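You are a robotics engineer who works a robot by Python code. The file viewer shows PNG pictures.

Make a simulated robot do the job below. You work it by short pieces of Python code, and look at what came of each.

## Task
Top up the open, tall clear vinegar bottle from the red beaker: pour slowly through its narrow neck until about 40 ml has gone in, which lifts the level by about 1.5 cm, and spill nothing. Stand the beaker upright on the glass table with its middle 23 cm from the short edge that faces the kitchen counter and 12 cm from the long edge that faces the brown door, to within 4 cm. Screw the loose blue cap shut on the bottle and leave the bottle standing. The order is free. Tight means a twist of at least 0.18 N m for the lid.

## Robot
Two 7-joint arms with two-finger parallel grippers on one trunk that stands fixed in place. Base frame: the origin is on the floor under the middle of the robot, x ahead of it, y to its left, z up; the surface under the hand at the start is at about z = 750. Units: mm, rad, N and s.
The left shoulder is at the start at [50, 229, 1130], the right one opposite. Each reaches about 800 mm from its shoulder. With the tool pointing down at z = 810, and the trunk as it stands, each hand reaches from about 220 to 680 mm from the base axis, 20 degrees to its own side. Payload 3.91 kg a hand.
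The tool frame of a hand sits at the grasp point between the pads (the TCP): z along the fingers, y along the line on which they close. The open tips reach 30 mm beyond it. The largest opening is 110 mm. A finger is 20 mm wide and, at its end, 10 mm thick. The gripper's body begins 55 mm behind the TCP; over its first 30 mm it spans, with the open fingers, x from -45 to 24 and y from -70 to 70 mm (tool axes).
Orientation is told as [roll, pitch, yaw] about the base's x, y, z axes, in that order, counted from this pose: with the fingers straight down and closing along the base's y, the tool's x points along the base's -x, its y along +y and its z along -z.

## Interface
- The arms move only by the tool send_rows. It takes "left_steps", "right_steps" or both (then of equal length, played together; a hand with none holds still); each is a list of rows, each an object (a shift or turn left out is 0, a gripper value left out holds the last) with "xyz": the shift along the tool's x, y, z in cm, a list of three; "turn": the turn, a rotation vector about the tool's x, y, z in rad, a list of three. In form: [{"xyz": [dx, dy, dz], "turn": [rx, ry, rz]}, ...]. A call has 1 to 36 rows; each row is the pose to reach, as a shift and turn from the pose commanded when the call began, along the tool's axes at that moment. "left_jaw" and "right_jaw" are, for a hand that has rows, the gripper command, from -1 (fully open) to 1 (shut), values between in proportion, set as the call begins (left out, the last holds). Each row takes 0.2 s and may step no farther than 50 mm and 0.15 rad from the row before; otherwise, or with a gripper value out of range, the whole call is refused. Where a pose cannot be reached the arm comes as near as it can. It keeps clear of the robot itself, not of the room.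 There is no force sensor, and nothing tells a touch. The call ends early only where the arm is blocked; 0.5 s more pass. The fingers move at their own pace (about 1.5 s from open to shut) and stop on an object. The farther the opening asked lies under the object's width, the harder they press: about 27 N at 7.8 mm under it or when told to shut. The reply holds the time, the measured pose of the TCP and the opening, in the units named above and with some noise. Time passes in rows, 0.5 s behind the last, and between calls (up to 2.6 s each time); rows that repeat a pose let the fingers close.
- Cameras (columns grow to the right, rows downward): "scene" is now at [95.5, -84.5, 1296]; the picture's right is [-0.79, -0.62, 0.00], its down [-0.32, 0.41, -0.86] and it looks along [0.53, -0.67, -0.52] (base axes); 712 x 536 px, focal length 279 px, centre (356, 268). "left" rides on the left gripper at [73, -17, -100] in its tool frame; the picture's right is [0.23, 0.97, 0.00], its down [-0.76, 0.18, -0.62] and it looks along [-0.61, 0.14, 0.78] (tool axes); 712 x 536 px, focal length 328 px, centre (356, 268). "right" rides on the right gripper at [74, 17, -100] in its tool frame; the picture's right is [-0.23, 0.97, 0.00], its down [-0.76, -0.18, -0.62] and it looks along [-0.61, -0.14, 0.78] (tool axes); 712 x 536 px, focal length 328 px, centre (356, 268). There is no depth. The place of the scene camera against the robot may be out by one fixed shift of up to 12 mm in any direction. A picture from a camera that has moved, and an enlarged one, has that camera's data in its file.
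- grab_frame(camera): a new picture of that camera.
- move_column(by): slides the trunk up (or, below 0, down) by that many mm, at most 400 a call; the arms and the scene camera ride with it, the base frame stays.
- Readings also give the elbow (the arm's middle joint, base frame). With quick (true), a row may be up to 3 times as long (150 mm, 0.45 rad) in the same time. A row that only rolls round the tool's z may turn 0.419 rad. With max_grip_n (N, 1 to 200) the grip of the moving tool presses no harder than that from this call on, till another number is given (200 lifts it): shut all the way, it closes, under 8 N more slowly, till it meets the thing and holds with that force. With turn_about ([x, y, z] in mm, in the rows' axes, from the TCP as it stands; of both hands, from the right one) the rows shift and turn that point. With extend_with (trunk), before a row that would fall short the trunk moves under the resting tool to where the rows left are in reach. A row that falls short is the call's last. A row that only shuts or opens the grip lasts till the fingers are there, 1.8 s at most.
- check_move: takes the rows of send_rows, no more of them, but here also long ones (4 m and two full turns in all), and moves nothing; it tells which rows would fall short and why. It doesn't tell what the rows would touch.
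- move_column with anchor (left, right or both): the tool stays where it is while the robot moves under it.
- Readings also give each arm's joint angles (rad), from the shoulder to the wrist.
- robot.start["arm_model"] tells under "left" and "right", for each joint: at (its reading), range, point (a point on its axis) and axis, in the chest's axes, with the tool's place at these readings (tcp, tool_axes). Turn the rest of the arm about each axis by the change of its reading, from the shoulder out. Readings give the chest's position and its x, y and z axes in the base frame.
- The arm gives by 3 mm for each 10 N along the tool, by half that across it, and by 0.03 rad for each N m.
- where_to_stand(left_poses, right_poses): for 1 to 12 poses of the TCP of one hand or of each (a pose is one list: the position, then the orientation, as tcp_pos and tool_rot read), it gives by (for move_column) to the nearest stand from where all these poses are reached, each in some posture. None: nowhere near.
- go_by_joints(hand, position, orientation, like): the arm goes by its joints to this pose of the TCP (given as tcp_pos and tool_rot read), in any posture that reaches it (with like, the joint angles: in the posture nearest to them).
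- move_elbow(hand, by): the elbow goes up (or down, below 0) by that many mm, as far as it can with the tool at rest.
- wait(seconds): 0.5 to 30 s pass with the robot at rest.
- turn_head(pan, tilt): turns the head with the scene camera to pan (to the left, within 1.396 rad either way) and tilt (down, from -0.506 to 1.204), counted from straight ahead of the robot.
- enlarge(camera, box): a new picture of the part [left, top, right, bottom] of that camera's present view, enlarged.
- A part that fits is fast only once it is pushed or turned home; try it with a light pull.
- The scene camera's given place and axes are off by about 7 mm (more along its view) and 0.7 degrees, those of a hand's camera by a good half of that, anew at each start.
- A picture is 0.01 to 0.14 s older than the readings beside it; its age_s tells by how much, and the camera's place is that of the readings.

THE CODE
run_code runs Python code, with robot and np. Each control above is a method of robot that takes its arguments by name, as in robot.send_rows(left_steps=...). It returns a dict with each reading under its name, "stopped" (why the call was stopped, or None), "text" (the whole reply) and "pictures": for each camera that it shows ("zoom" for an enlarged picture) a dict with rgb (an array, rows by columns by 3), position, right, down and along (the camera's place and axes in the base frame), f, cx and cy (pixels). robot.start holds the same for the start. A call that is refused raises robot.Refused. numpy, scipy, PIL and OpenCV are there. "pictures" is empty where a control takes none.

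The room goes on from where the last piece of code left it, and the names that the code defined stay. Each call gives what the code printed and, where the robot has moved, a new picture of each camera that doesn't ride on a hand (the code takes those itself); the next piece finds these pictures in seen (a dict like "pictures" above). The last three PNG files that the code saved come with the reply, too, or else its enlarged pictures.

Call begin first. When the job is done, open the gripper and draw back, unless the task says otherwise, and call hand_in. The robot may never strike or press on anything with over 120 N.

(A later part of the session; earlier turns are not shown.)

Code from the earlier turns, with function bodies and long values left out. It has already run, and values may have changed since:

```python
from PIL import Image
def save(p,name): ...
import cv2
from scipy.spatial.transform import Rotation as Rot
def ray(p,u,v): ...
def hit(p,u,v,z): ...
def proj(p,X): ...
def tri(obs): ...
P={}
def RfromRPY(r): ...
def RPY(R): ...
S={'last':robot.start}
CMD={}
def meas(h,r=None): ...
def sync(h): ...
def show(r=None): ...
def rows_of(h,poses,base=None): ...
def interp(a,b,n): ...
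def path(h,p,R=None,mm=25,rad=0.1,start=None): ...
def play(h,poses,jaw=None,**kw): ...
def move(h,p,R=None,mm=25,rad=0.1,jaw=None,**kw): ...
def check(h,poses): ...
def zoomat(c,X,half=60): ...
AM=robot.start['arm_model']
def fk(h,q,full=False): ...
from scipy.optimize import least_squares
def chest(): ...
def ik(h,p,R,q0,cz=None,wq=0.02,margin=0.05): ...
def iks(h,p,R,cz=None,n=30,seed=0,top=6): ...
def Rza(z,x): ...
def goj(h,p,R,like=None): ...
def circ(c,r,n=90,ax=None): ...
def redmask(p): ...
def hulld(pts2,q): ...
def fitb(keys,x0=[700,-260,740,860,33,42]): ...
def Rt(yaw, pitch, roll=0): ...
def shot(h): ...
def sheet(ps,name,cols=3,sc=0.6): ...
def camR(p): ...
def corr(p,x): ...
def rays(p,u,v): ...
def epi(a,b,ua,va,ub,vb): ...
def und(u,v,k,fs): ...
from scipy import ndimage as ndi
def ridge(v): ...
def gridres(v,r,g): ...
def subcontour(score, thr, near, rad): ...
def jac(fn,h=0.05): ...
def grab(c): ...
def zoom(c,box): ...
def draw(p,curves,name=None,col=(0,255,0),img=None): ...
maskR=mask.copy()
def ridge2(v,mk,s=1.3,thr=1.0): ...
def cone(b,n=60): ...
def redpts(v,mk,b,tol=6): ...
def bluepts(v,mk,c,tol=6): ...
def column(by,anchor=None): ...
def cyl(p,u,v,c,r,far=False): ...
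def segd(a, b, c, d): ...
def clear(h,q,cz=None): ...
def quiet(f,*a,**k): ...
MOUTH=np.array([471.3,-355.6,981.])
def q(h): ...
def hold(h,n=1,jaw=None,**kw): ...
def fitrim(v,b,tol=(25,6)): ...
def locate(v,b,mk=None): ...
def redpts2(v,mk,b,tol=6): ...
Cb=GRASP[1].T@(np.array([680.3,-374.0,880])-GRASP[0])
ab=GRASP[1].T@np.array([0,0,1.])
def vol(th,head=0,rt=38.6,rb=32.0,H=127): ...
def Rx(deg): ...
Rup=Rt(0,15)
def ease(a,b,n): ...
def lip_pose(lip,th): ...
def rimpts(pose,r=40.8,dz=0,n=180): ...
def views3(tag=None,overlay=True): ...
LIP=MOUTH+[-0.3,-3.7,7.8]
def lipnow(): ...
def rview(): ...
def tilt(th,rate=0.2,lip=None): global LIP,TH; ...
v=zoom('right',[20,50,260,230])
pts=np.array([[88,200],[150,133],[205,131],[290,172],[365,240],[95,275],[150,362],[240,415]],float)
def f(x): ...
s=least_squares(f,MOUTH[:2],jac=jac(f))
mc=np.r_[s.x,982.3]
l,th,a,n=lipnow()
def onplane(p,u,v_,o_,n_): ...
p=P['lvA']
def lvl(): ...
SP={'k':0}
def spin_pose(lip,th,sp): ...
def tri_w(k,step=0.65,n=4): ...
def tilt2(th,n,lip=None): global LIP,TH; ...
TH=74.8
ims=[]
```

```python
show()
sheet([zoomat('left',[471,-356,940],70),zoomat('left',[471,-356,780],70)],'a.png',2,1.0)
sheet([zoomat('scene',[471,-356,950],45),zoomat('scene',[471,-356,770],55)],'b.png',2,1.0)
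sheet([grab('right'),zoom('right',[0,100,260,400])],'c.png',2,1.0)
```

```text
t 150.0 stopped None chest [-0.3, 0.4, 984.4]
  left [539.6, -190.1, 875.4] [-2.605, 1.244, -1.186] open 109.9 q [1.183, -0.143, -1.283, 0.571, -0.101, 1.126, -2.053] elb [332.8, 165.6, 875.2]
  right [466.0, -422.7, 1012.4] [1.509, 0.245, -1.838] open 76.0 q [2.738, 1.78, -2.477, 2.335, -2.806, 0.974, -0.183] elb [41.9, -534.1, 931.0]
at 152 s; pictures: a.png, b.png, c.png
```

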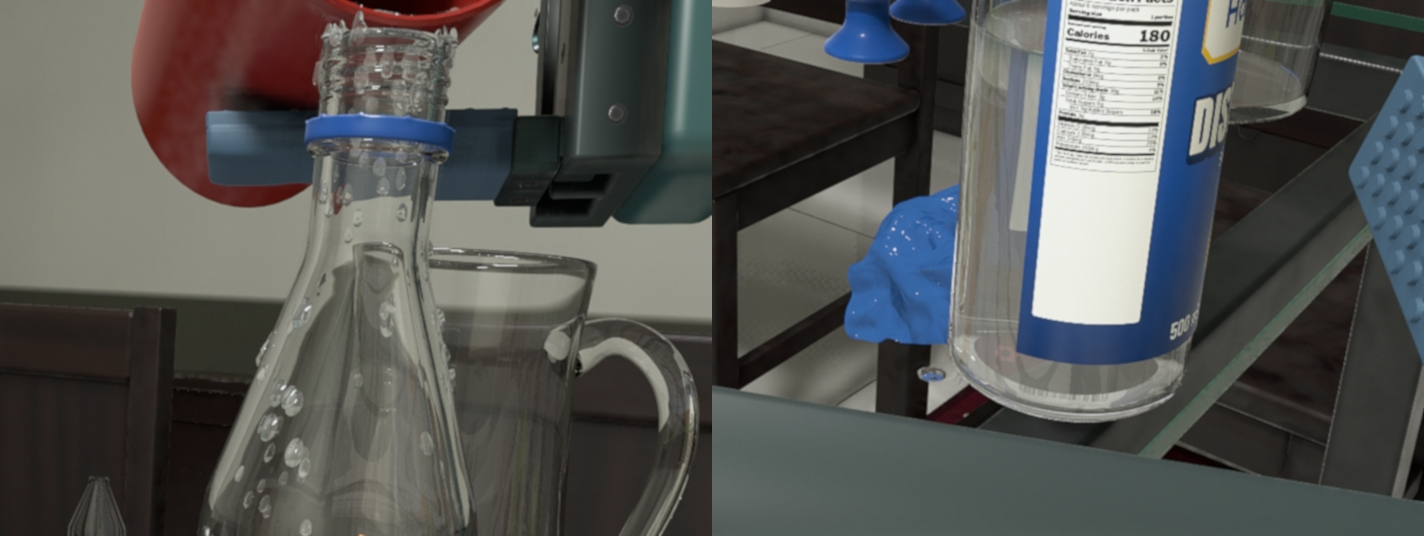

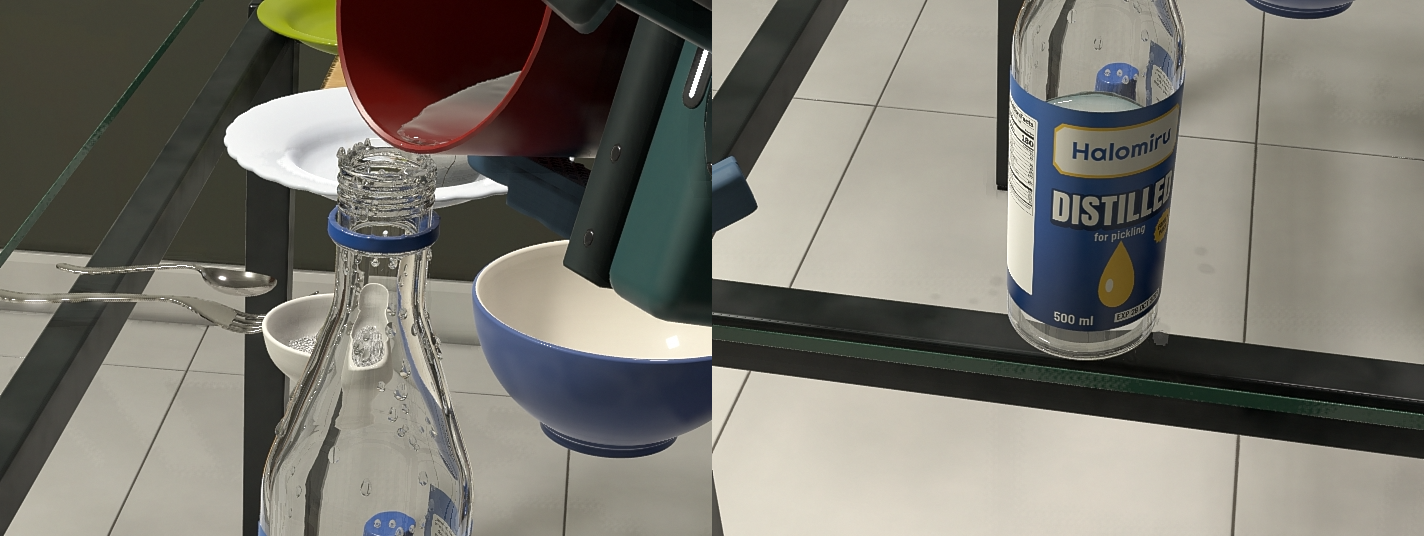

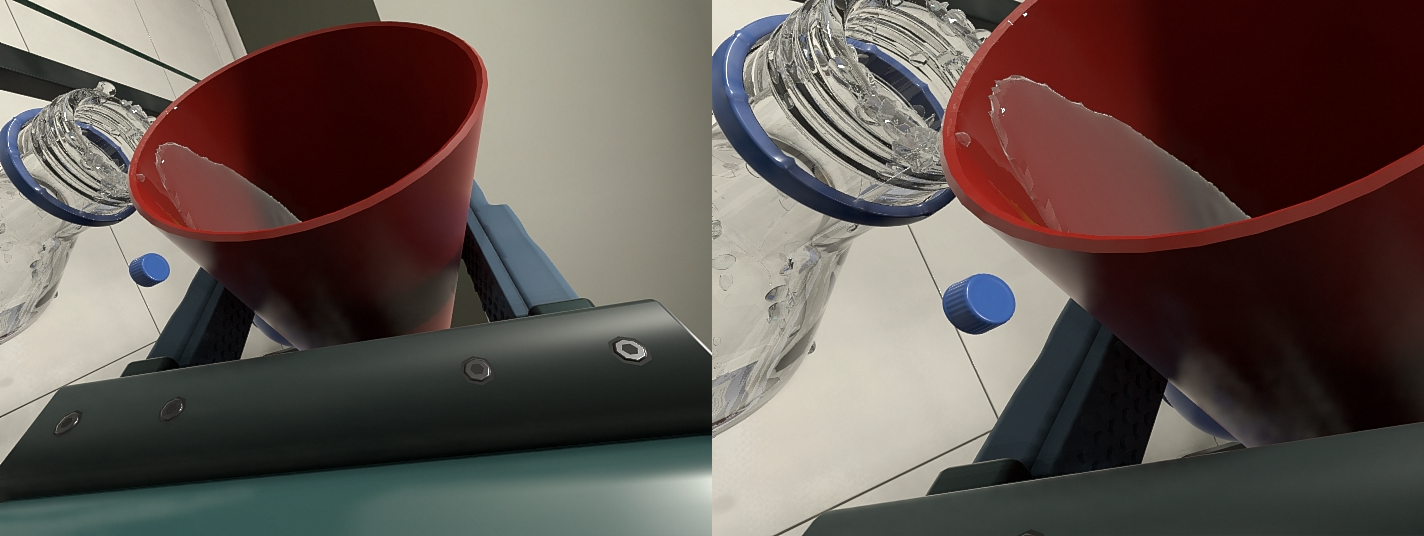

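```python
tilt(72,0.3,LIP+[0,0,1.5]);tilt(66,0.6,MOUTH+[-1,-4,13]);tilt(55,1.0,MOUTH+[-1,-6,25])
show()
P['lvC']=zoomat('left',[471,-356,850],45);save(P['lvC'],'a.png')
def Rz(deg): return Rot.from_rotvec([0,0,np.radians(deg)]).as_matrix()
def lp(lip,th,head=0,side=1):
    R=Rz(head)@Rx(-th*side)@Rup;a=R@ab
    n=Rz(head)@Rx(-th*side)@np.array([0,side*1.,0]);n=n-a*(n@a);n/=np.linalg.norm(n)
    return (np.array(lip,float)-R@Cb-40.8*n,R)
def cond(h,qq):
    pp,RR,pts,axs=fk(h,qq,True);J=np.vstack([np.cross(axs,pp-pts).T/300,axs.T]);return np.linalg.svd(J)[1][-1]
rg=np.array(AM['right']['range'])
for side,head in((1,0),(1,15),(1,-20),(-1,-20),(-1,-45),(-1,0)):
  for cz in(985,1130,1230):
    p_,R_=lp(MOUTH+[0,0,7],77,head,side)
    o=quiet(iks,'right',p_,R_,cz=cz,n=40)
    o=[(round(mg,2),round(cond('right',qq),2),qq.round(2).tolist(),el.round().tolist()) for mg,qq,el,wr in o if qq[1]<1.3 and qq[4]<-1.0 and qq[5]>0]
    print(side,head,cz);[print('   ',x) for x in o[:2]]
```

```text
t 154.8 ok True lip [-1.5 -2.6  6.7] tilt 71.92 open 76.0
t 157.3 ok True lip [-1.1 -3.  11.7] tilt 65.79 open 76.0
t 159.8 ok True lip [-1.4 -6.1 23. ] tilt 54.94 open 76.0
t 159.8 stopped None chest [0.5, 0.4, 986.0]
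  left [539.6, -190.1, 875.3] [-2.605, 1.244, -1.186] open 109.9 q [1.182, -0.145, -1.279, 0.569, -0.106, 1.127, -2.053] elb [332.2, 164.1, 877.1]
  right [465.1, -430.7, 1004.9] [1.396, 0.589, -1.889] open 76.0 q [2.445, 1.749, -2.18, 2.299, -2.648, 0.922, 0.11] elb [34.4, -534.8, 951.3]
1 0 985
    (np.float64(0.1), np.float64(0.25), [0.1, 1.07, 0.34, 2.34, -2.76, 1.11, -0.57], [83.0, -504.0, 845.0])
    (np.float64(0.1), np.float64(0.23), [0.06, 1.12, 0.35, 2.34, -2.77, 1.09, -0.51], [76.0, -511.0, 858.0])
1 0 1130
    (np.float64(0.1), np.float64(0.36), [0.09, 0.04, 0.55, 2.28, -2.76, 0.91, -1.62], [95.0, -253.0, 824.0])
    (np.float64(0.09), np.float64(0.36), [0.07, 0.08, 0.53, 2.28, -2.77, 0.89, -1.57], [89.0, -263.0, 824.0])
1 0 1230
    (np.float64(0.31), np.float64(0.31), [-0.06, -0.07, 0.57, 2.09, -2.55, 0.58, -1.91], [48.0, -217.0, 920.0])
    (np.float64(0.29), np.float64(0.3), [-0.03, -0.11, 0.6, 2.09, -2.51, 0.61, -1.99], [56.0, -204.0, 920.0])
1 15 985
    (np.float64(0.31), np.float64(0.31), [0.18, 0.88, 0.45, 2.2, -2.35, 0.98, -1.07], [102.0, -473.0, 800.0])
    (np.float64(0.31), np.float64(0.28), [0.1, 0.98, 0.46, 2.2, -2.36, 0.9, -0.97], [84.0, -491.0, 822.0])
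1 15 1130
    (np.float64(0.37), np.float64(0.32), [0.02, 0.32, 0.55, 2.15, -2.33, 0.85, -1.69], [73.0, -337.0, 840.0])
    (np.float64(0.37), np.float64(0.3), [-0.05, 0.44, 0.5, 2.15, -2.35, 0.75, -1.55], [53.0, -368.0, 852.0])
1 15 1230
    (np.float64(0.46), np.float64(0.25), [-0.28, 0.57, 0.3, 1.97, -2.4, 0.28, -1.45], [-3.0, -401.0, 977.0])
    (np.float64(0.4), np.float64(0.3), [0.03, -0.0, 0.68, 1.97, -2.12, 0.83, -2.27], [77.0, -240.0, 921.0])
1 -20 985
1 -20 1130
1 -20 1230
-1 -20 985
-1 -20 1130
-1 -20 1230
    (np.float64(0.07), np.float64(0.32), [-0.06, -0.33, 0.39, 2.15, -2.61, 0.62, 0.58], [52.0, -134.0, 934.0])
    (np.float64(0.06), np.float64(0.35), [-0.13, -0.13, 0.25, 2.15, -2.8, 0.52, 0.95], [31.0, -192.0, 922.0])
-1 -45 985
    (np.float64(0.09), np.float64(0.43), [2.46, 0.81, -2.45, 2.24, -2.68, 1.58, -2.91], [203.0, -443.0, 1150.0])
-1 -45 1130
-1 -45 1230
-1 0 985
    (np.float64(0.12), np.float64(0.24), [0.25, 1.03, 0.18, 2.39, -2.38, 0.9, 1.91], [108.0, -497.0, 839.0])
    (np.float64(0.12), np.float64(0.43), [0.66, -0.05, 0.51, 2.39, -2.56, 1.69, 0.97], [255.0, -222.0, 751.0])
-1 0 1130
    (np.float64(0.18), np.float64(0.34), [0.04, 0.04, 0.44, 2.33, -2.32, 1.05, 0.84], [82.0, -250.0, 822.0])
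    (np.float64(0.18), np.float64(0.29), [-0.17, 0.68, 0.19, 2.33, -2.55, 0.58, 1.56], [29.0, -427.0, 892.0])
-1 0 1230
    (np.float64(0.37), np.float64(0.22), [-0.28, 0.41, 0.18, 2.14, -2.23, 0.41, 0.92], [-8.0, -354.0, 952.0])
    (np.float64(0.3), np.float64(0.31), [-0.11, -0.1, 0.47, 2.14, -2.1, 0.88, 0.41], [36.0, -206.0, 921.0])
at 160 s; pictures: scene, a.png
```

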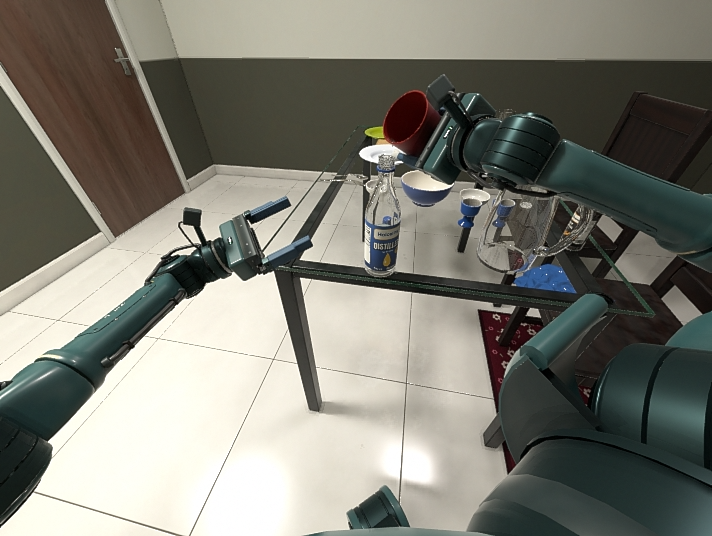

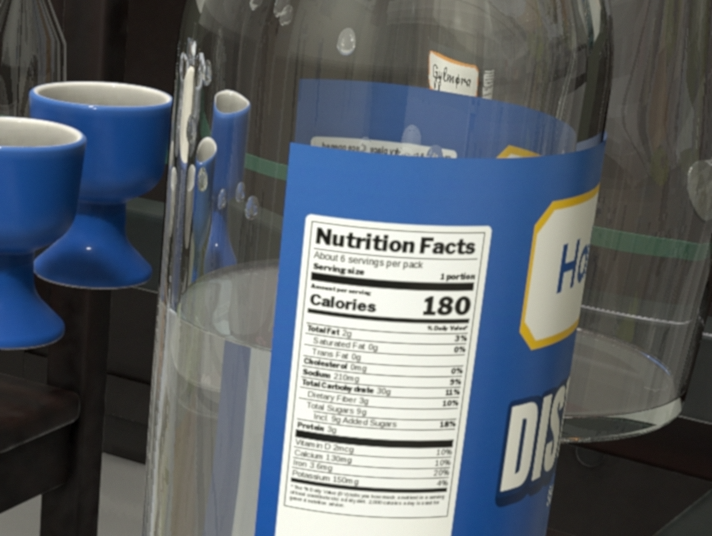

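```python
p=P['lvC'];print('level',cyl(p,270,351,MOUTH,30))
HEAD=15
b=lp(MOUTH+[0,-8,30],58,HEAD)
pa=ease(CMD['right'],b,16);r=check('right',pa)
play('right',pa);show();print(clear('right',q('right')),cond('right',q('right')))
def state():
    p,R=meas('right');a=R@ab;n=np.array([0,0,-1.]);n=n-a*(n@a);n/=np.linalg.norm(n)
    l=p+R@Cb+40.8*n;return l,np.degrees(np.arccos(a[2]))
L0=MOUTH+[0,-8,30]
for k in range(1,15):
    th=58+0.12*k
    play('right',[lp(L0,th,HEAD)]);l,t=state()
    print(round(th,2),round(t,2),(l-L0).round(1),q('right'),S['last']['chest position'])
```

```text
level [ 490.64204376 -332.66780989  843.34373074]
every row is in reach
t 163.1 stopped None chest [0.5, 0.5, 986.0]
  left [539.6, -190.1, 875.3] [-2.605, 1.244, -1.186] open 109.9 q [1.182, -0.145, -1.279, 0.569, -0.106, 1.127, -2.053] elb [332.2, 164.1, 877.1]
  right [484.9, -431.2, 1014.2] [1.411, 0.544, -1.62] open 76.0 q [2.374, 1.761, -2.084, 2.14, -2.274, 0.588, -0.319] elb [28.6, -539.2, 947.4]
{'bottle': (38, 'body'), 'pitcher': (90, 'fore'), 'bowl': (266, 'body'), 'table': (185, 'upper')} 0.19944233821868212
58.12 58.18 [-0.9  0.4 -1.7] [ 2.374  1.763 -2.082  2.143 -2.278  0.592 -0.325] [0.4, 0.4, 986.0]
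58.24 58.41 [-0.7  0.4 -2.1] [ 2.374  1.763 -2.082  2.145 -2.279  0.592 -0.325] [0.5, 0.4, 986.0]
58.36 58.27 [-0.7  0.2 -1.5] [ 2.374  1.763 -2.08   2.143 -2.276  0.592 -0.326] [0.5, 0.4, 986.0]
58.48 58.27 [-0.7  0.2 -1.4] [ 2.374  1.761 -2.08   2.143 -2.276  0.592 -0.326] [0.5, 0.4, 986.0]
58.6 58.27 [-0.7  0.2 -1.4] [ 2.374  1.761 -2.08   2.143 -2.276  0.592 -0.326] [0.5, 0.4, 986.0]
58.72 58.8 [-0.5  0.  -2.3] [ 2.372  1.761 -2.08   2.143 -2.285  0.592 -0.33 ] [0.5, 0.4, 986.0]
58.84 58.88 [-0.5  0.3 -2.5] [ 2.37   1.761 -2.08   2.145 -2.285  0.592 -0.33 ] [0.5, 0.4, 986.0]
58.96 58.88 [-0.6  0.3 -2.6] [ 2.37   1.761 -2.08   2.145 -2.285  0.592 -0.33 ] [0.5, 0.4, 986.0]
59.08 58.88 [-0.6  0.2 -2.6] [ 2.37   1.761 -2.08   2.145 -2.285  0.592 -0.33 ] [0.5, 0.4, 986.0]
59.2 58.77 [-0.5  0.2 -1.9] [ 2.37   1.761 -2.079  2.143 -2.281  0.592 -0.332] [0.5, 0.4, 986.0]
59.32 58.77 [ 0.5  0.5 -0.4] [ 2.37   1.761 -2.079  2.143 -2.281  0.592 -0.332] [0.5, 0.4, 986.0]
59.44 59.62 [ 0.3  1.5 -0.4] [ 2.37   1.759 -2.077  2.143 -2.285  0.593 -0.339] [0.5, 0.4, 986.0]
59.56 59.62 [ 0.4  1.6 -0.5] [ 2.37   1.759 -2.077  2.143 -2.285  0.593 -0.339] [0.5, 0.4, 986.0]
59.68 59.62 [ 0.4  1.6 -0.6] [ 2.37   1.759 -2.077  2.143 -2.285  0.593 -0.339] [0.5, 0.4, 986.0]
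at 168 s; pictures: scene
```

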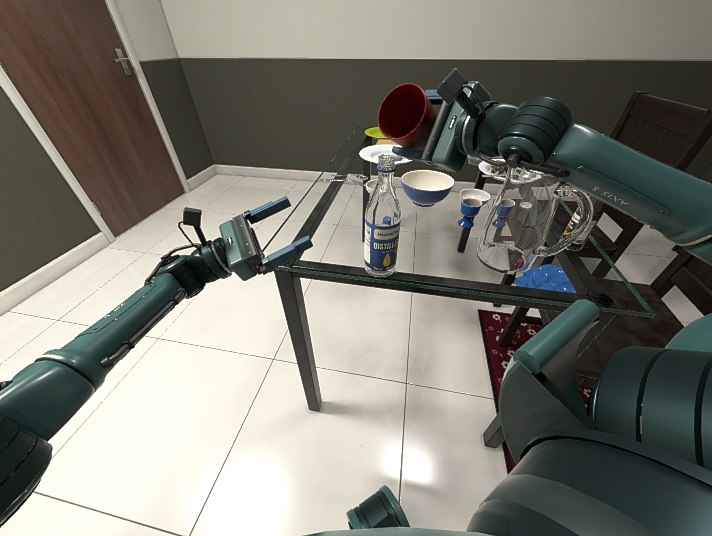

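```python
def gray(v): return cv2.cvtColor(v['rgb'].astype(np.uint8),cv2.COLOR_RGB2GRAY)
v0=grab('right')
im=v0['rgb'].astype(float)
mk=(maskR>0).astype(np.uint8)*255
H_=cv2.convexHull(proj(v0,np.vstack([rimpts(meas('right'),44),rimpts(meas('right'),40,-130)])).astype(np.int32));cv2.fillConvexPoly(mk,H_,0)
mk=cv2.erode(mk,np.ones((15,15)));mk[150:,:]=np.where(np.arange(712)[None,:]>450,0,mk[150:,:])
mk[60:,:120]=0
class Trk:
    def __init__(s,v,mk):
        s.v=v;g=cv2.GaussianBlur(gray(v).astype(np.float32),(0,0),1.5);s.g=g
        gy,gx=np.gradient(g);m=(np.hypot(gx,gy)>1.5)&(mk>0);s.yy,s.xx=np.nonzero(m)
        d=rays(v,s.xx+.5,s.yy+.5);o=np.array(v['position'])
        t=np.where(d[:,2]<-0.3,-o[2]/np.minimum(d[:,2],-1e-3),2800.);s.X=o+d*t[:,None];s.I=g[s.yy,s.xx];s.x=np.zeros(5)
    def run(s,v):
        g=cv2.GaussianBlur(gray(v).astype(np.float32),(0,0),1.5)
        def f(x):
            Rm=Rot.from_rotvec(x[:3]/1000).as_matrix();w=dict(s.v)
            for k in('right','down','along'):w[k]=Rm@np.array(s.v[k])
            uv=proj(w,s.X)-.5;return ndi.map_coordinates(g,[uv[:,1],uv[:,0]],order=1,mode='nearest')*(1+x[3]/100)+x[4]-s.I
        x0=s.x.copy();x0[:3]=Rot.from_matrix(camR(v)@camR(s.v).T).as_rotvec()*1000
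        r=least_squares(f,x0,jac=jac(f,0.2),loss='soft_l1',f_scale=3,max_nfev=25);s.x=r.x
        ax=Rz(HEAD)@np.array([-1,0,0.]);return np.degrees(r.x[:3]@ax/1000)
T=Trk(v0,mk);print(len(T.I))
o=v0['rgb'].astype(np.uint8).copy();o[T.yy,T.xx]=(0,255,0);Image.fromarray(o).save('a.png')
th0=59.68
print('plain')
for k in range(1,9):
    play('right',[lp(L0,th0+0.12*k,HEAD)]);print(round(0.12*k,2),round(T.run(grab('right')),2),q('right'))
print('z nudge')
for k in range(9,21):
    play('right',[lp(L0+[0,0,1.4*(k%2)],th0+0.12*k,HEAD)]);print(round(0.12*k,2),round(T.run(grab('right')),2),q('right'))
```

```text
2552
plain
0.12 0.0 [ 2.37   1.759 -2.077  2.143 -2.285  0.593 -0.339]
0.24 0.29 [ 2.37   1.759 -2.082  2.147 -2.304  0.588 -0.326]
0.36 0.27 [ 2.37   1.759 -2.082  2.147 -2.304  0.588 -0.326]
0.48 0.2 [ 2.37   1.759 -2.08   2.147 -2.302  0.588 -0.328]
0.6 0.43 [ 2.368  1.756 -2.077  2.145 -2.293  0.593 -0.337]
0.72 0.8 [ 2.368  1.759 -2.077  2.15  -2.306  0.592 -0.333]
0.84 0.81 [ 2.368  1.759 -2.077  2.15  -2.306  0.592 -0.333]
0.96 0.82 [ 2.368  1.759 -2.077  2.15  -2.306  0.592 -0.333]
z nudge
1.08 0.81 [ 2.368  1.758 -2.072  2.149 -2.299  0.595 -0.337]
1.2 1.32 [ 2.363  1.759 -2.072  2.145 -2.295  0.585 -0.351]
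1.32 1.26 [ 2.363  1.758 -2.068  2.143 -2.288  0.588 -0.356]
1.44 1.28 [ 2.361  1.758 -2.07   2.143 -2.293  0.585 -0.351]
1.56 1.69 [ 2.36   1.756 -2.066  2.143 -2.292  0.586 -0.358]
1.68 1.61 [ 2.36   1.758 -2.066  2.145 -2.295  0.585 -0.356]
1.8 1.61 [ 2.358  1.758 -2.065  2.143 -2.292  0.586 -0.358]
1.92 2.2 [ 2.356  1.756 -2.065  2.143 -2.299  0.585 -0.363]
2.04 2.19 [ 2.356  1.756 -2.063  2.143 -2.295  0.586 -0.365]
2.16 2.17 [ 2.356  1.758 -2.063  2.147 -2.3    0.586 -0.361]
2.28 2.12 [ 2.356  1.756 -2.059  2.145 -2.293  0.588 -0.365]
2.4 2.17 [ 2.356  1.756 -2.059  2.145 -2.295  0.588 -0.365]
at 177 s; pictures: scene, a.png
```

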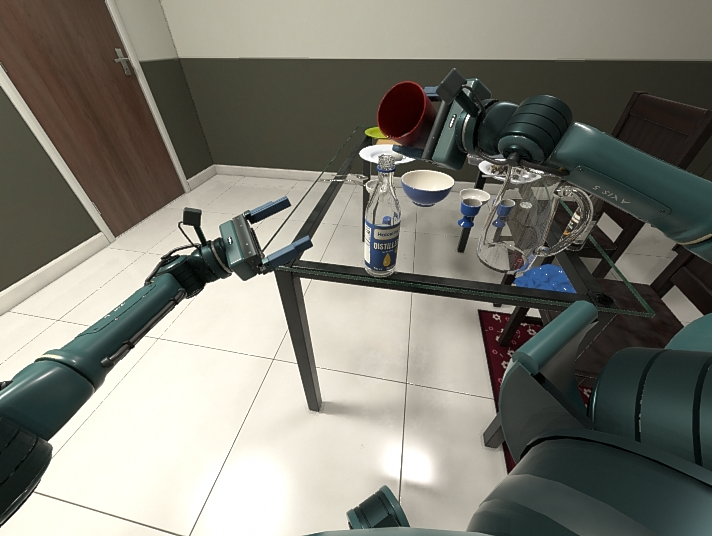

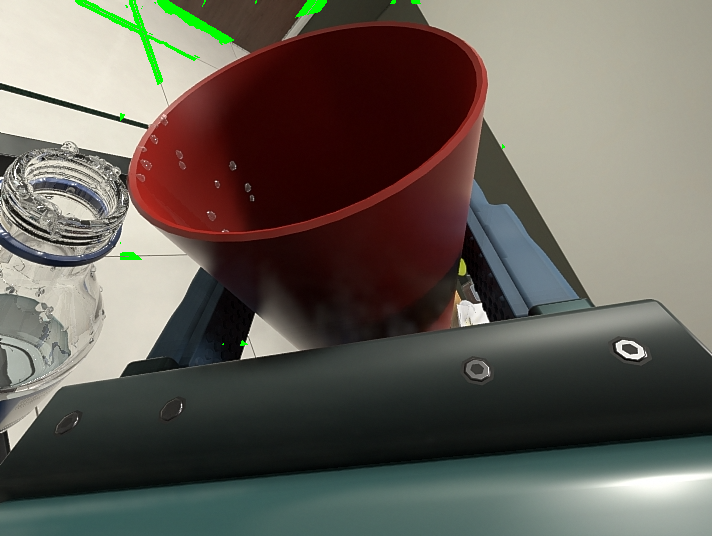

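```python
th0=59.68+2.4;pfix=CMD['right'][0].copy()
def Rpour(th,sp): return Rz(HEAD)@Rx(-th)@Rup@Rot.from_rotvec(ab*np.radians(sp)).as_matrix()
def lipuv():
    v=zoom('left',[350,0,470,90]);im=v['rgb'].astype(float);sc=im[...,0]-im[...,1];return v
base=T.run(grab('right'))
q0=q('right')
for k in range(1,13):
    play('right',[(pfix,Rpour(th0+0.1*k,0.35*(-1)**k))]);l,t=state()
    print(round(0.1*k,2),round(T.run(grab('right'))-base,2),q('right'),(meas('right')[0]-pfix).round(1),(fk('right',q('right'))[0]-fk('right',q0)[0]).round(1))
```

```text
0.1 0.34 [ 2.354  1.758 -2.065  2.147 -2.309  0.579 -0.358] [-0.6  0.9 -1.4] [ 0.2  0.6 -1.6]
0.2 0.47 [ 2.353  1.756 -2.061  2.145 -2.302  0.585 -0.368] [-0.6  1.  -1.5] [ 0.3 -0.1 -1.3]
0.3 0.66 [ 2.353  1.759 -2.066  2.147 -2.321  0.574 -0.353] [-0.4  0.7 -1.5] [ 0.3  0.1 -1.1]
0.4 0.37 [ 2.349  1.756 -2.058  2.145 -2.299  0.586 -0.368] [-0.7  1.  -1.4] [ 0.2 -0.1 -2. ]
0.5 0.6 [ 2.349  1.758 -2.059  2.147 -2.309  0.583 -0.365] [-0.7  0.9 -1.2] [-0.  -0.2 -1.6]
0.6 0.84 [ 2.347  1.756 -2.056  2.145 -2.302  0.586 -0.375] [-0.6  1.  -1.2] [ 0.2 -0.4 -1.8]
0.7 0.98 [ 2.347  1.758 -2.061  2.147 -2.323  0.576 -0.36 ] [-0.4  0.6 -1.4] [ 0.4 -0.3 -1.5]
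0.8 0.78 [ 2.346  1.754 -2.051  2.143 -2.299  0.588 -0.377] [-0.4  0.7 -0.9] [ 0.4 -1.  -0.2]
0.9 1.16 [ 2.344  1.756 -2.056  2.145 -2.314  0.581 -0.368] [-0.3  0.5 -1.6] [ 0.5 -0.7 -1.5]
1.0 1.12 [ 2.344  1.756 -2.056  2.145 -2.314  0.579 -0.37 ] [-0.3  0.6 -1.6] [ 0.6 -0.5 -1.3]
1.1 1.49 [ 2.344  1.758 -2.059  2.147 -2.325  0.574 -0.365] [-0.2  0.4 -1.2] [ 0.4 -0.2 -1.4]
1.2 1.16 [ 2.342  1.754 -2.047  2.147 -2.302  0.59  -0.382] [-0.6  0.9 -1.3] [-0.1  0.2 -0.1]
at 182 s; pictures: scene
```

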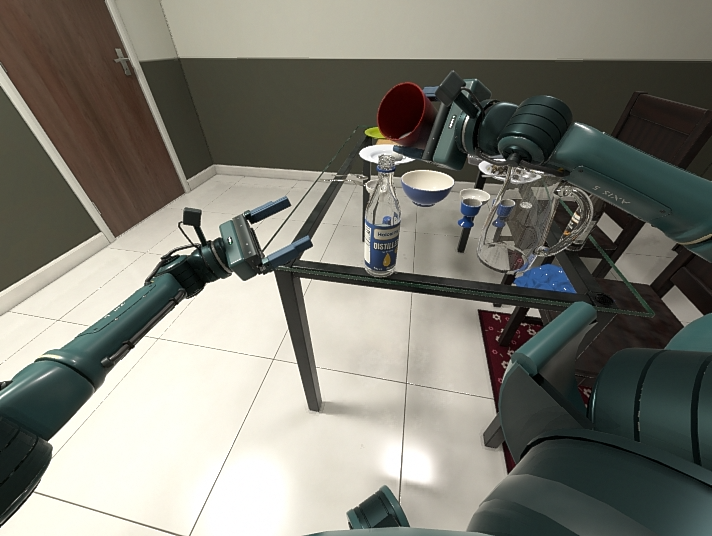

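```python
def roll(deg,n=1,holdn=0):
    p0,Rc=CMD['right']
    rows=[{'xyz':[0,0,0],'turn':[0,0,float(np.radians(deg)*k/n)]} for k in range(1,n+1)]
    rows+= [rows[-1]]*holdn
    r=robot.send_rows(right_steps=rows);S['last']=r
    CMD['right']=(p0,Rc@Rot.from_rotvec([0,0,np.radians(deg)]).as_matrix())
    if r['stopped']:print(r['text'])
base=T.run(grab('right'));q0=q('right')
for k in range(1,17):
    roll(-0.1)
    print(round(0.1*k,2),round(T.run(grab('right'))-base,2),q('right'),S['last']['time'])
```

```text
0.1 0.02 [ 2.342  1.754 -2.049  2.147 -2.302  0.59  -0.382] 182.5
0.2 0.03 [ 2.342  1.754 -2.049  2.147 -2.304  0.59  -0.38 ] 183.0
0.3 0.36 [ 2.34   1.756 -2.053  2.147 -2.316  0.581 -0.375] 183.8
0.4 0.37 [ 2.34   1.756 -2.053  2.147 -2.316  0.581 -0.375] 184.1
0.5 0.48 [ 2.339  1.754 -2.049  2.147 -2.309  0.586 -0.387] 184.6
0.6 0.52 [ 2.339  1.754 -2.049  2.145 -2.307  0.586 -0.387] 184.8
0.7 0.51 [ 2.339  1.754 -2.049  2.145 -2.309  0.586 -0.386] 185.1
0.8 0.52 [ 2.339  1.754 -2.049  2.145 -2.309  0.586 -0.386] 185.4
0.9 0.52 [ 2.339  1.754 -2.049  2.145 -2.309  0.586 -0.386] 185.7
1.0 0.87 [ 2.337  1.752 -2.047  2.145 -2.313  0.588 -0.393] 186.1
1.1 0.86 [ 2.337  1.752 -2.047  2.147 -2.313  0.588 -0.393] 186.4
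1.2 0.86 [ 2.337  1.752 -2.047  2.147 -2.313  0.588 -0.393] 186.7
1.3 0.86 [ 2.337  1.752 -2.047  2.145 -2.313  0.588 -0.393] 187.0
1.4 0.85 [ 2.337  1.752 -2.047  2.145 -2.313  0.588 -0.393] 187.3
1.5 0.86 [ 2.337  1.752 -2.047  2.145 -2.313  0.588 -0.393] 187.6
1.6 1.34 [ 2.334  1.756 -2.04   2.145 -2.299  0.583 -0.414] 188.4
at 189 s; pictures: scene
```

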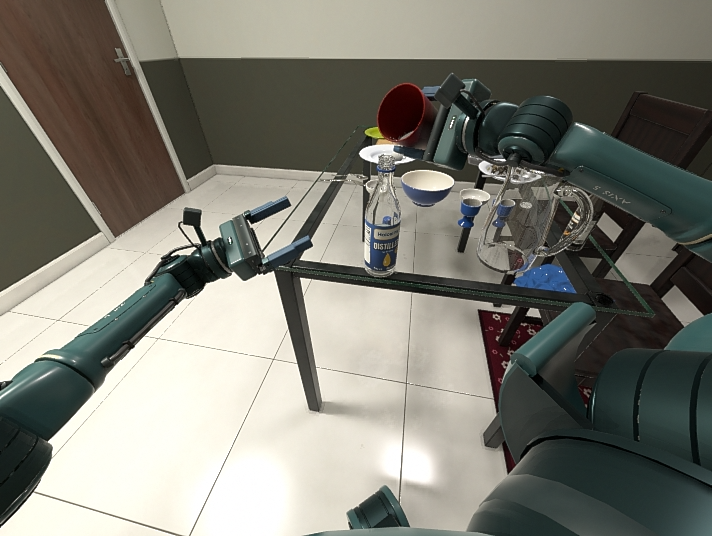

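```python
def ringpts(v,c,tol):
    im=v['rgb'].astype(float);sc=im[...,2]-im[...,0]
    mx=ndi.maximum_filter(sc,7);mn=ndi.minimum_filter(sc,7)
    full=proj(v,ringm(c));pts=subcontour(sc-(mx+mn)/2+1e-3,0,full.mean(0),400);ii=pts.astype(int)
    ok=(mx[ii[:,1],ii[:,0]]>35)&(mn[ii[:,1],ii[:,0]]<14);pts=pts[ok]
    return pts[np.abs(hulld(full,pts))<tol]
def ringm(c,r=15.05): return np.vstack([circ(c+[0,0,-16.3],r,72),circ(c+[0,0,-20.4],r,72)])
def fit_ring(v,c):
    c=np.array(c,float);al=np.array(v['along']);px=v['f']/((c-v['position'])@al)
    w=(c-v['position']);w/=np.linalg.norm(w);e1=np.cross(w,[0,0,1]);e1/=np.linalg.norm(e1);e2=np.cross(w,e1);r=15.05
    for tol in(2.2,1.0,0.5):
        pts=ringpts(v,c,tol*px)
        def f(x): return np.r_[hulld(proj(v,ringm(c+x[0]*e1+x[1]*e2,15.05+x[2])),pts)/px,x[2]*3]
        s=least_squares(f,np.zeros(3),jac=jac(f,0.02),loss='cauchy',f_scale=0.15);c=c+s.x[0]*e1+s.x[1]*e2
    return c,s.x[2],np.median(np.abs(s.fun)),len(pts)
def ringdist(uv,pts):
    e=np.roll(uv,-1,0)-uv;w=pts[:,None,:]-uv[None];t=np.clip((w*e).sum(2)/(e*e).sum(1),0,1);d=w-t[...,None]*e
    dd=np.linalg.norm(d,axis=2);k=dd.argmin(1);sg=np.sign(np.cross(e[k],w[np.arange(len(pts)),k]));return dd.min(1)*sg
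b=lp(MOUTH+Rz(HEAD)@np.array([0,-3.7,9.5]),70,HEAD)
play('right',ease(CMD['right'],b,18));S['last']=robot.wait(seconds=1.0);show()
l,t=state();print((l-MOUTH).round(1),t)
vr=zoom('right',[0,50,320,290]);vl=zoomat('left',MOUTH+[0,0,15],60);vs=zoomat('scene',MOUTH+[0,0,10],45)
m=meas('right')
for w,nm in((vr,'a.png'),(vl,'b.png'),(vs,'c.png')):
    c,dr,e,n=fit_ring(w,MOUTH+([0,0,1] if w is not vs else [-4,-5,-1]));print(c.round(1),round(dr,2),round(e,2),n)
    draw(w,[rimpts(m),ringm(c),circ(c,12.8)],nm)
```

```text
t 193.7 stopped None chest [0.5, 0.4, 985.9]
  left [539.6, -190.1, 875.3] [-2.605, 1.244, -1.186] open 109.9 q [1.182, -0.145, -1.279, 0.569, -0.106, 1.127, -2.053] elb [332.2, 164.1, 877.1]
  right [485.2, -423.9, 1008.2] [1.474, 0.334, -1.587] open 75.9 q [2.388, 1.768, -2.15, 2.176, -2.471, 0.565, -0.365] elb [24.9, -536.4, 946.4]
[ 1.3 -2.9  8.3] 70.07673933845808
[ 473.  -357.5  983.4] -0.0 0.07 190
[ 469.6 -354.9  982.9] 0.34 0.09 270
[ 466.8 -361.4  980.5] 0.36 0.04 141
at 194 s; pictures: scene, a.png, b.png, c.png
```

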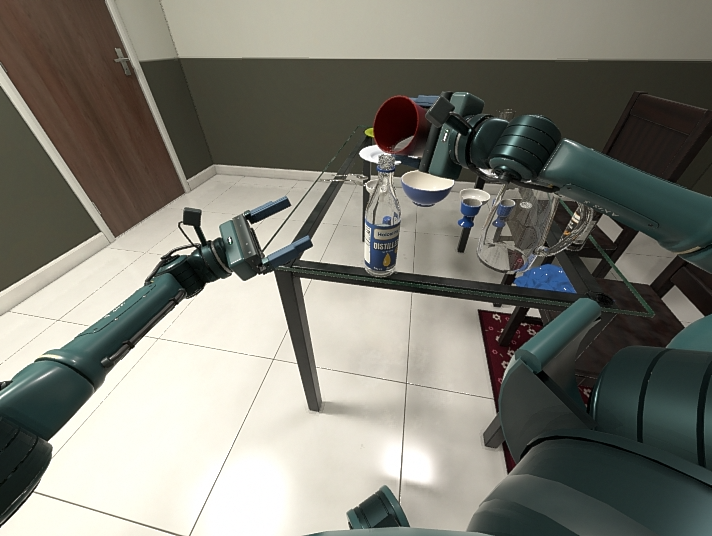

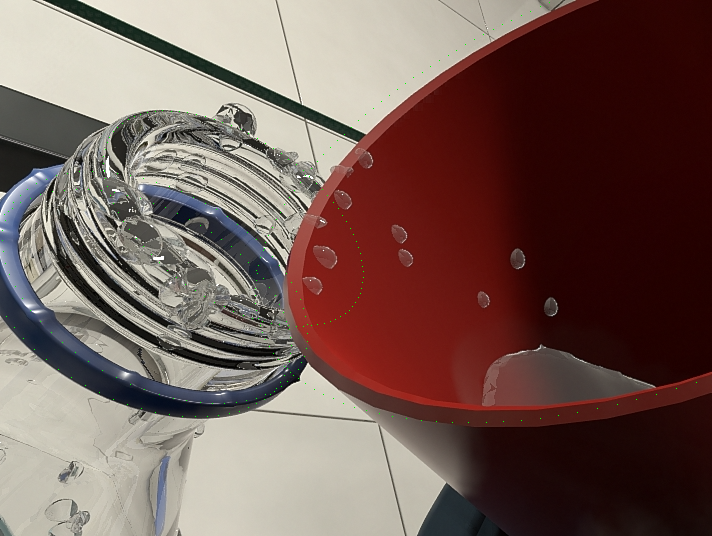

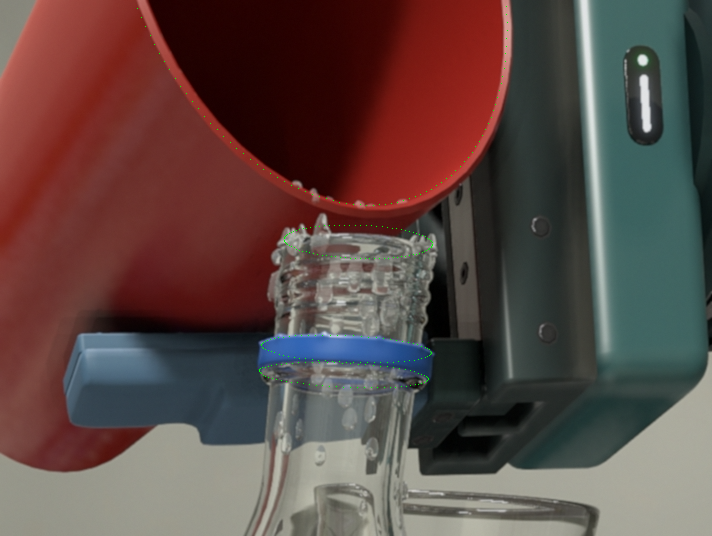

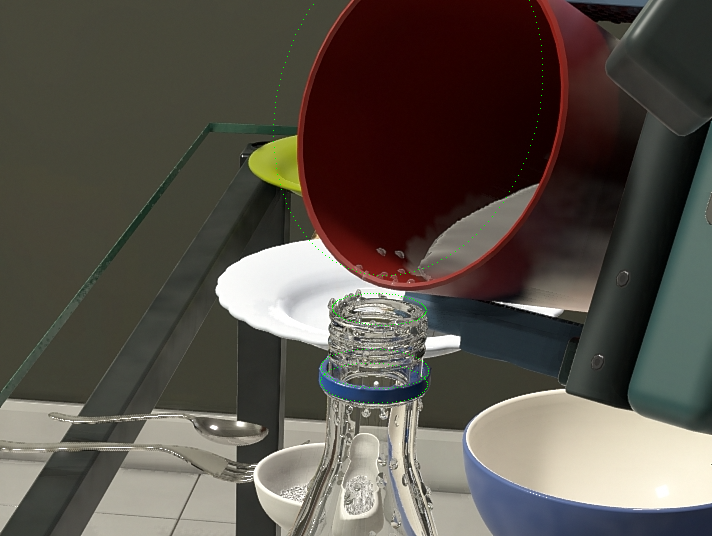

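```python
def edgepts(v,pred,tol,kind='red'):
    # search along normals of predicted closed curve for the outer red edge
    im=v['rgb'].astype(float);sc=ndi.gaussian_filter((im[...,0]-im[...,1])/(im.sum(2)/3+25),0.7)
    t=np.roll(pred,-1,0)-np.roll(pred,1,0);n=np.c_[t[:,1],-t[:,0]];n/=np.linalg.norm(n,axis=1)[:,None]
    if ((pred-pred.mean(0))*n).sum()<0:n=-n
    ss=np.arange(-tol,tol+.01,0.25);out=[]
    for a,b in zip(pred,n):
        P_=a+np.outer(ss,b)-.5
        if P_.min()<1 or P_[:,0].max()>710 or P_[:,1].max()>534:continue
        y=ndi.map_coordinates(sc,[P_[:,1],P_[:,0]],order=1)
        if y[-6:].max()>0.12 or y.max()<0.4:continue
        k=np.nonzero(y>0.3)[0][-1];top=y[max(0,k-10):k+1].max();k=np.nonzero(y>top/2)[0][-1];out.append(a+ss[k]*b)
    return np.array(out)
def fit_rim(v,m):
    R_=rimpts(m,n=240);c=R_.mean(0);w=c-v['position'];dist=np.linalg.norm(w);w/=dist;px=v['f']/dist
    e1=np.cross(w,[0,0,1]);e1/=np.linalg.norm(e1);e2=np.cross(w,e1);d=np.zeros(3)
    full=lambda d:proj(v,np.vstack([R_,rimpts(m,33,-130)])+d)
    for tol in(9,3,2):
        pred=proj(v,R_+d);pts=edgepts(v,pred,max(6,min(tol*px,45)))
        pts=pts[np.abs(hulld(full(d),pts)-hulld(pred,pts))<0.3]
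        def f(x): return np.r_[hulld(proj(v,R_+x[0]*e1+x[1]*e2+x[2]*w),pts)/px,x[2]*0.15]
        s=least_squares(f,[d@e1,d@e2,d@w],jac=jac(f,0.02),loss='cauchy',f_scale=0.15);d=s.x[0]*e1+s.x[1]*e2+s.x[2]*w
    return d,np.median(np.abs(s.fun)),len(pts)
def offset(verbose=True,save_=False):
    m=meas('right');l,t=state()
    vr=zoom('right',[0,0,520,390]);vl=zoomat('left',MOUTH+[0,0,35],75);vs=zoomat('scene',MOUTH+[0,0,30],50)
    A=np.zeros((3,3));b=np.zeros(3)
    for w,nm,wt in((vr,'a.png',1),(vl,'b.png',1),(vs,'c.png',0.7)):
        c,dr,e,n=fit_ring(w,MOUTH+([0,0,1.5] if w is not vs else [-4.5,-5.8,-0.5]));d,e2,n2=fit_rim(w,m)
        rel=l+d-c;u=c-w['position'];u/=np.linalg.norm(u);M_=(np.eye(3)-np.outer(u,u))*wt;A+=M_;b+=M_@rel
        if verbose:print('  ',(Rz(-HEAD)@rel).round(1),'dir',(Rz(-HEAD)@u).round(2),'ring',round(e,2),n,'rim',d.round(1),round(e2,2),n2)
        if save_:draw(w,[rimpts(m)+d,ringm(c),circ(c,12.8),l+d,c],nm)
    rel=Rz(-HEAD)@np.linalg.solve(A,b);print('lip-mouth (across, along, up)',rel.round(1),'tilt',round(t,2));return rel
rel=offset(save_=True)
```

```text
[ 1.1 -3.6  6.5] dir [ 0.72 -0.09 -0.69] ring 0.08 210 rim [ 2.2 -1.3  1. ] 0.07 167
   [ 0.2 -4.   4.7] dir [-0.55 -0.82  0.19] ring 0.1 218 rim [-1.6 -0.2 -1.7] 0.08 41
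   [-1.5  0.6  6.3] dir [ 0.54 -0.78 -0.31] ring 0.05 167 rim [-7.3 -2.7 -2.5] 0.07 143
lip-mouth (across, along, up) [ 1.3 -3.4  5. ] tilt 70.08
at 194 s; pictures: a.png, b.png, c.png
```

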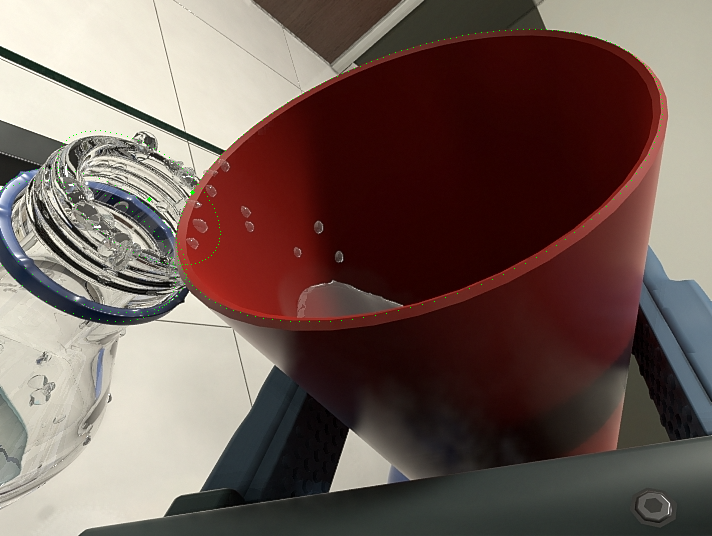

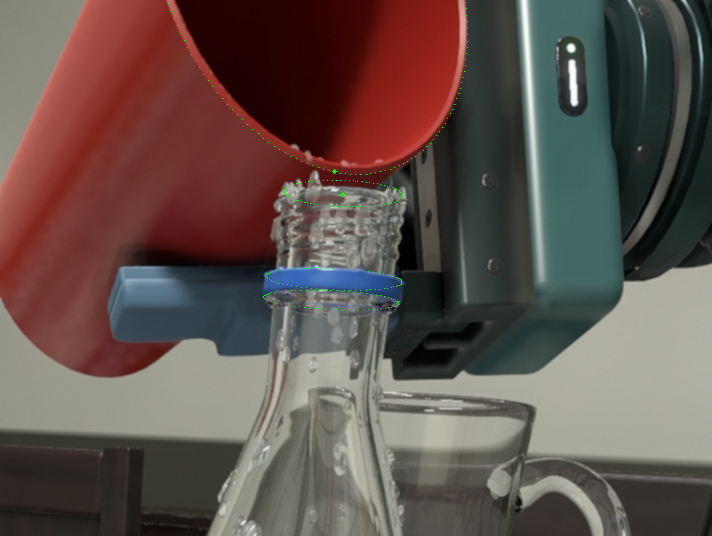

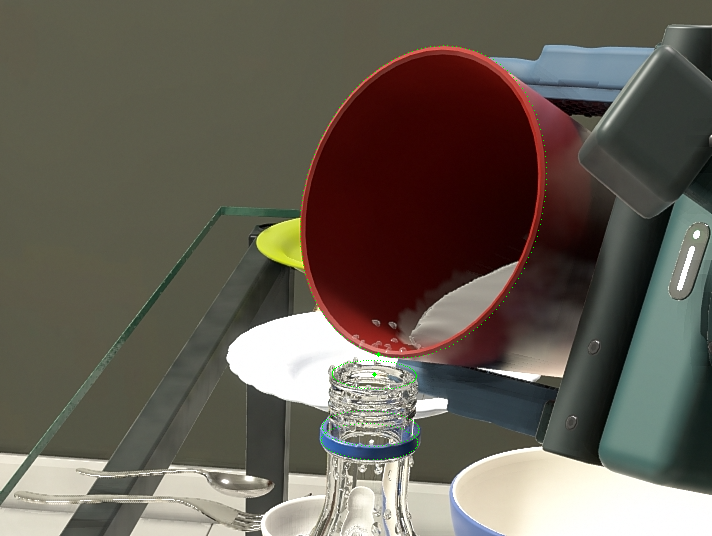

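```python
OFF=np.array([-0.9,-3.7,9.0]);TH=70.
def goto(th,off=None,rate=0.15):
    global TH,OFF
    off=OFF if off is None else np.array(off,float)
    n=max(1,int(np.ceil(abs(th-TH)/rate-1e-6)))
    ok=play('right',[lp(MOUTH+Rz(HEAD)@(OFF+(off-OFF)*u),TH+(th-TH)*u,HEAD) for u in np.arange(1,n+1)/n]);TH=th;OFF=off
    return ok
def wait(s): S['last']=robot.wait(seconds=s)
goto(73.0);wait(1.5);goto(74.0,rate=0.08);wait(3)
rel=offset();show()
save(zoom('right',[20,50,260,230]),'a.png')
```

```text
[-0.5 -4.5  6.4] dir [ 0.73 -0.12 -0.67] ring 0.13 156 rim [ 0.8 -0.6  2.3] 0.07 167
   [-0.8 -3.4  4.3] dir [-0.55 -0.82  0.19] ring 0.09 219 rim [-2.3  0.3 -0.6] 0.06 42
   [-2.9  0.7  6. ] dir [ 0.54 -0.78 -0.31] ring 0.05 165 rim [-8.3 -2.6 -1.2] 0.06 142
lip-mouth (across, along, up) [-0.1 -4.   4.8] tilt 73.85
t 205.0 stopped None chest [0.5, 0.4, 985.9]
  left [539.6, -190.1, 875.3] [-2.605, 1.244, -1.186] open 109.9 q [1.182, -0.145, -1.279, 0.569, -0.106, 1.127, -2.053] elb [332.2, 164.1, 877.1]
  right [484.7, -422.8, 1011.0] [1.498, 0.272, -1.577] open 75.9 q [2.377, 1.772, -2.138, 2.187, -2.51, 0.56, -0.393] elb [25.5, -536.5, 946.6]
at 205 s; pictures: scene, a.png
```

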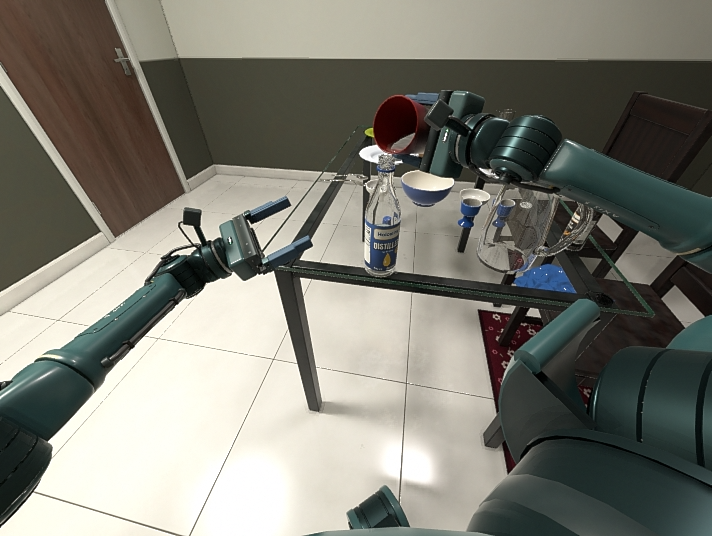

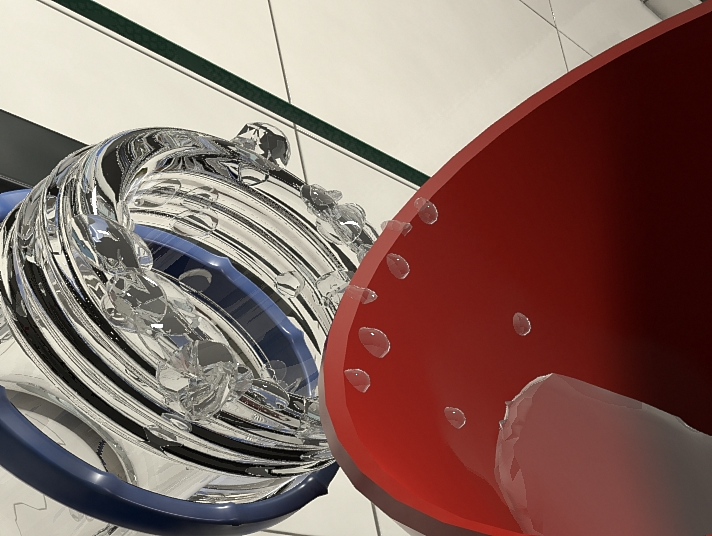

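```python
def ftilt(): return np.degrees(np.arccos((fk('right',q('right'))[1]@ab)[2]))
def step(pics=2,pause=2.5):
    t0=ftilt();out=[]
    for i in range(9):
        goto(TH+0.07)
        if ftilt()-t0>0.17:break
    for i in range(pics):
        out.append(zoom('right',[20,50,260,230]))
        if i<pics-1:wait(0.5)
    wait(pause);out.append(zoom('right',[20,50,260,230]))
    print('cmd',round(TH,2),'fk',round(ftilt(),2),'jump',round(ftilt()-t0,2),'t',S['last']['time'])
    return out
ims=[]
for k in range(3): ims+=step()
sheet(ims,'a.png',3,0.7)
```

```text
cmd 74.14 fk 74.51 jump 0.65 t 208.8
cmd 74.77 fk 75.08 jump 0.57 t 215.1
cmd 75.33 fk 75.37 jump 0.29 t 221.5
at 222 s; pictures: scene, a.png
```

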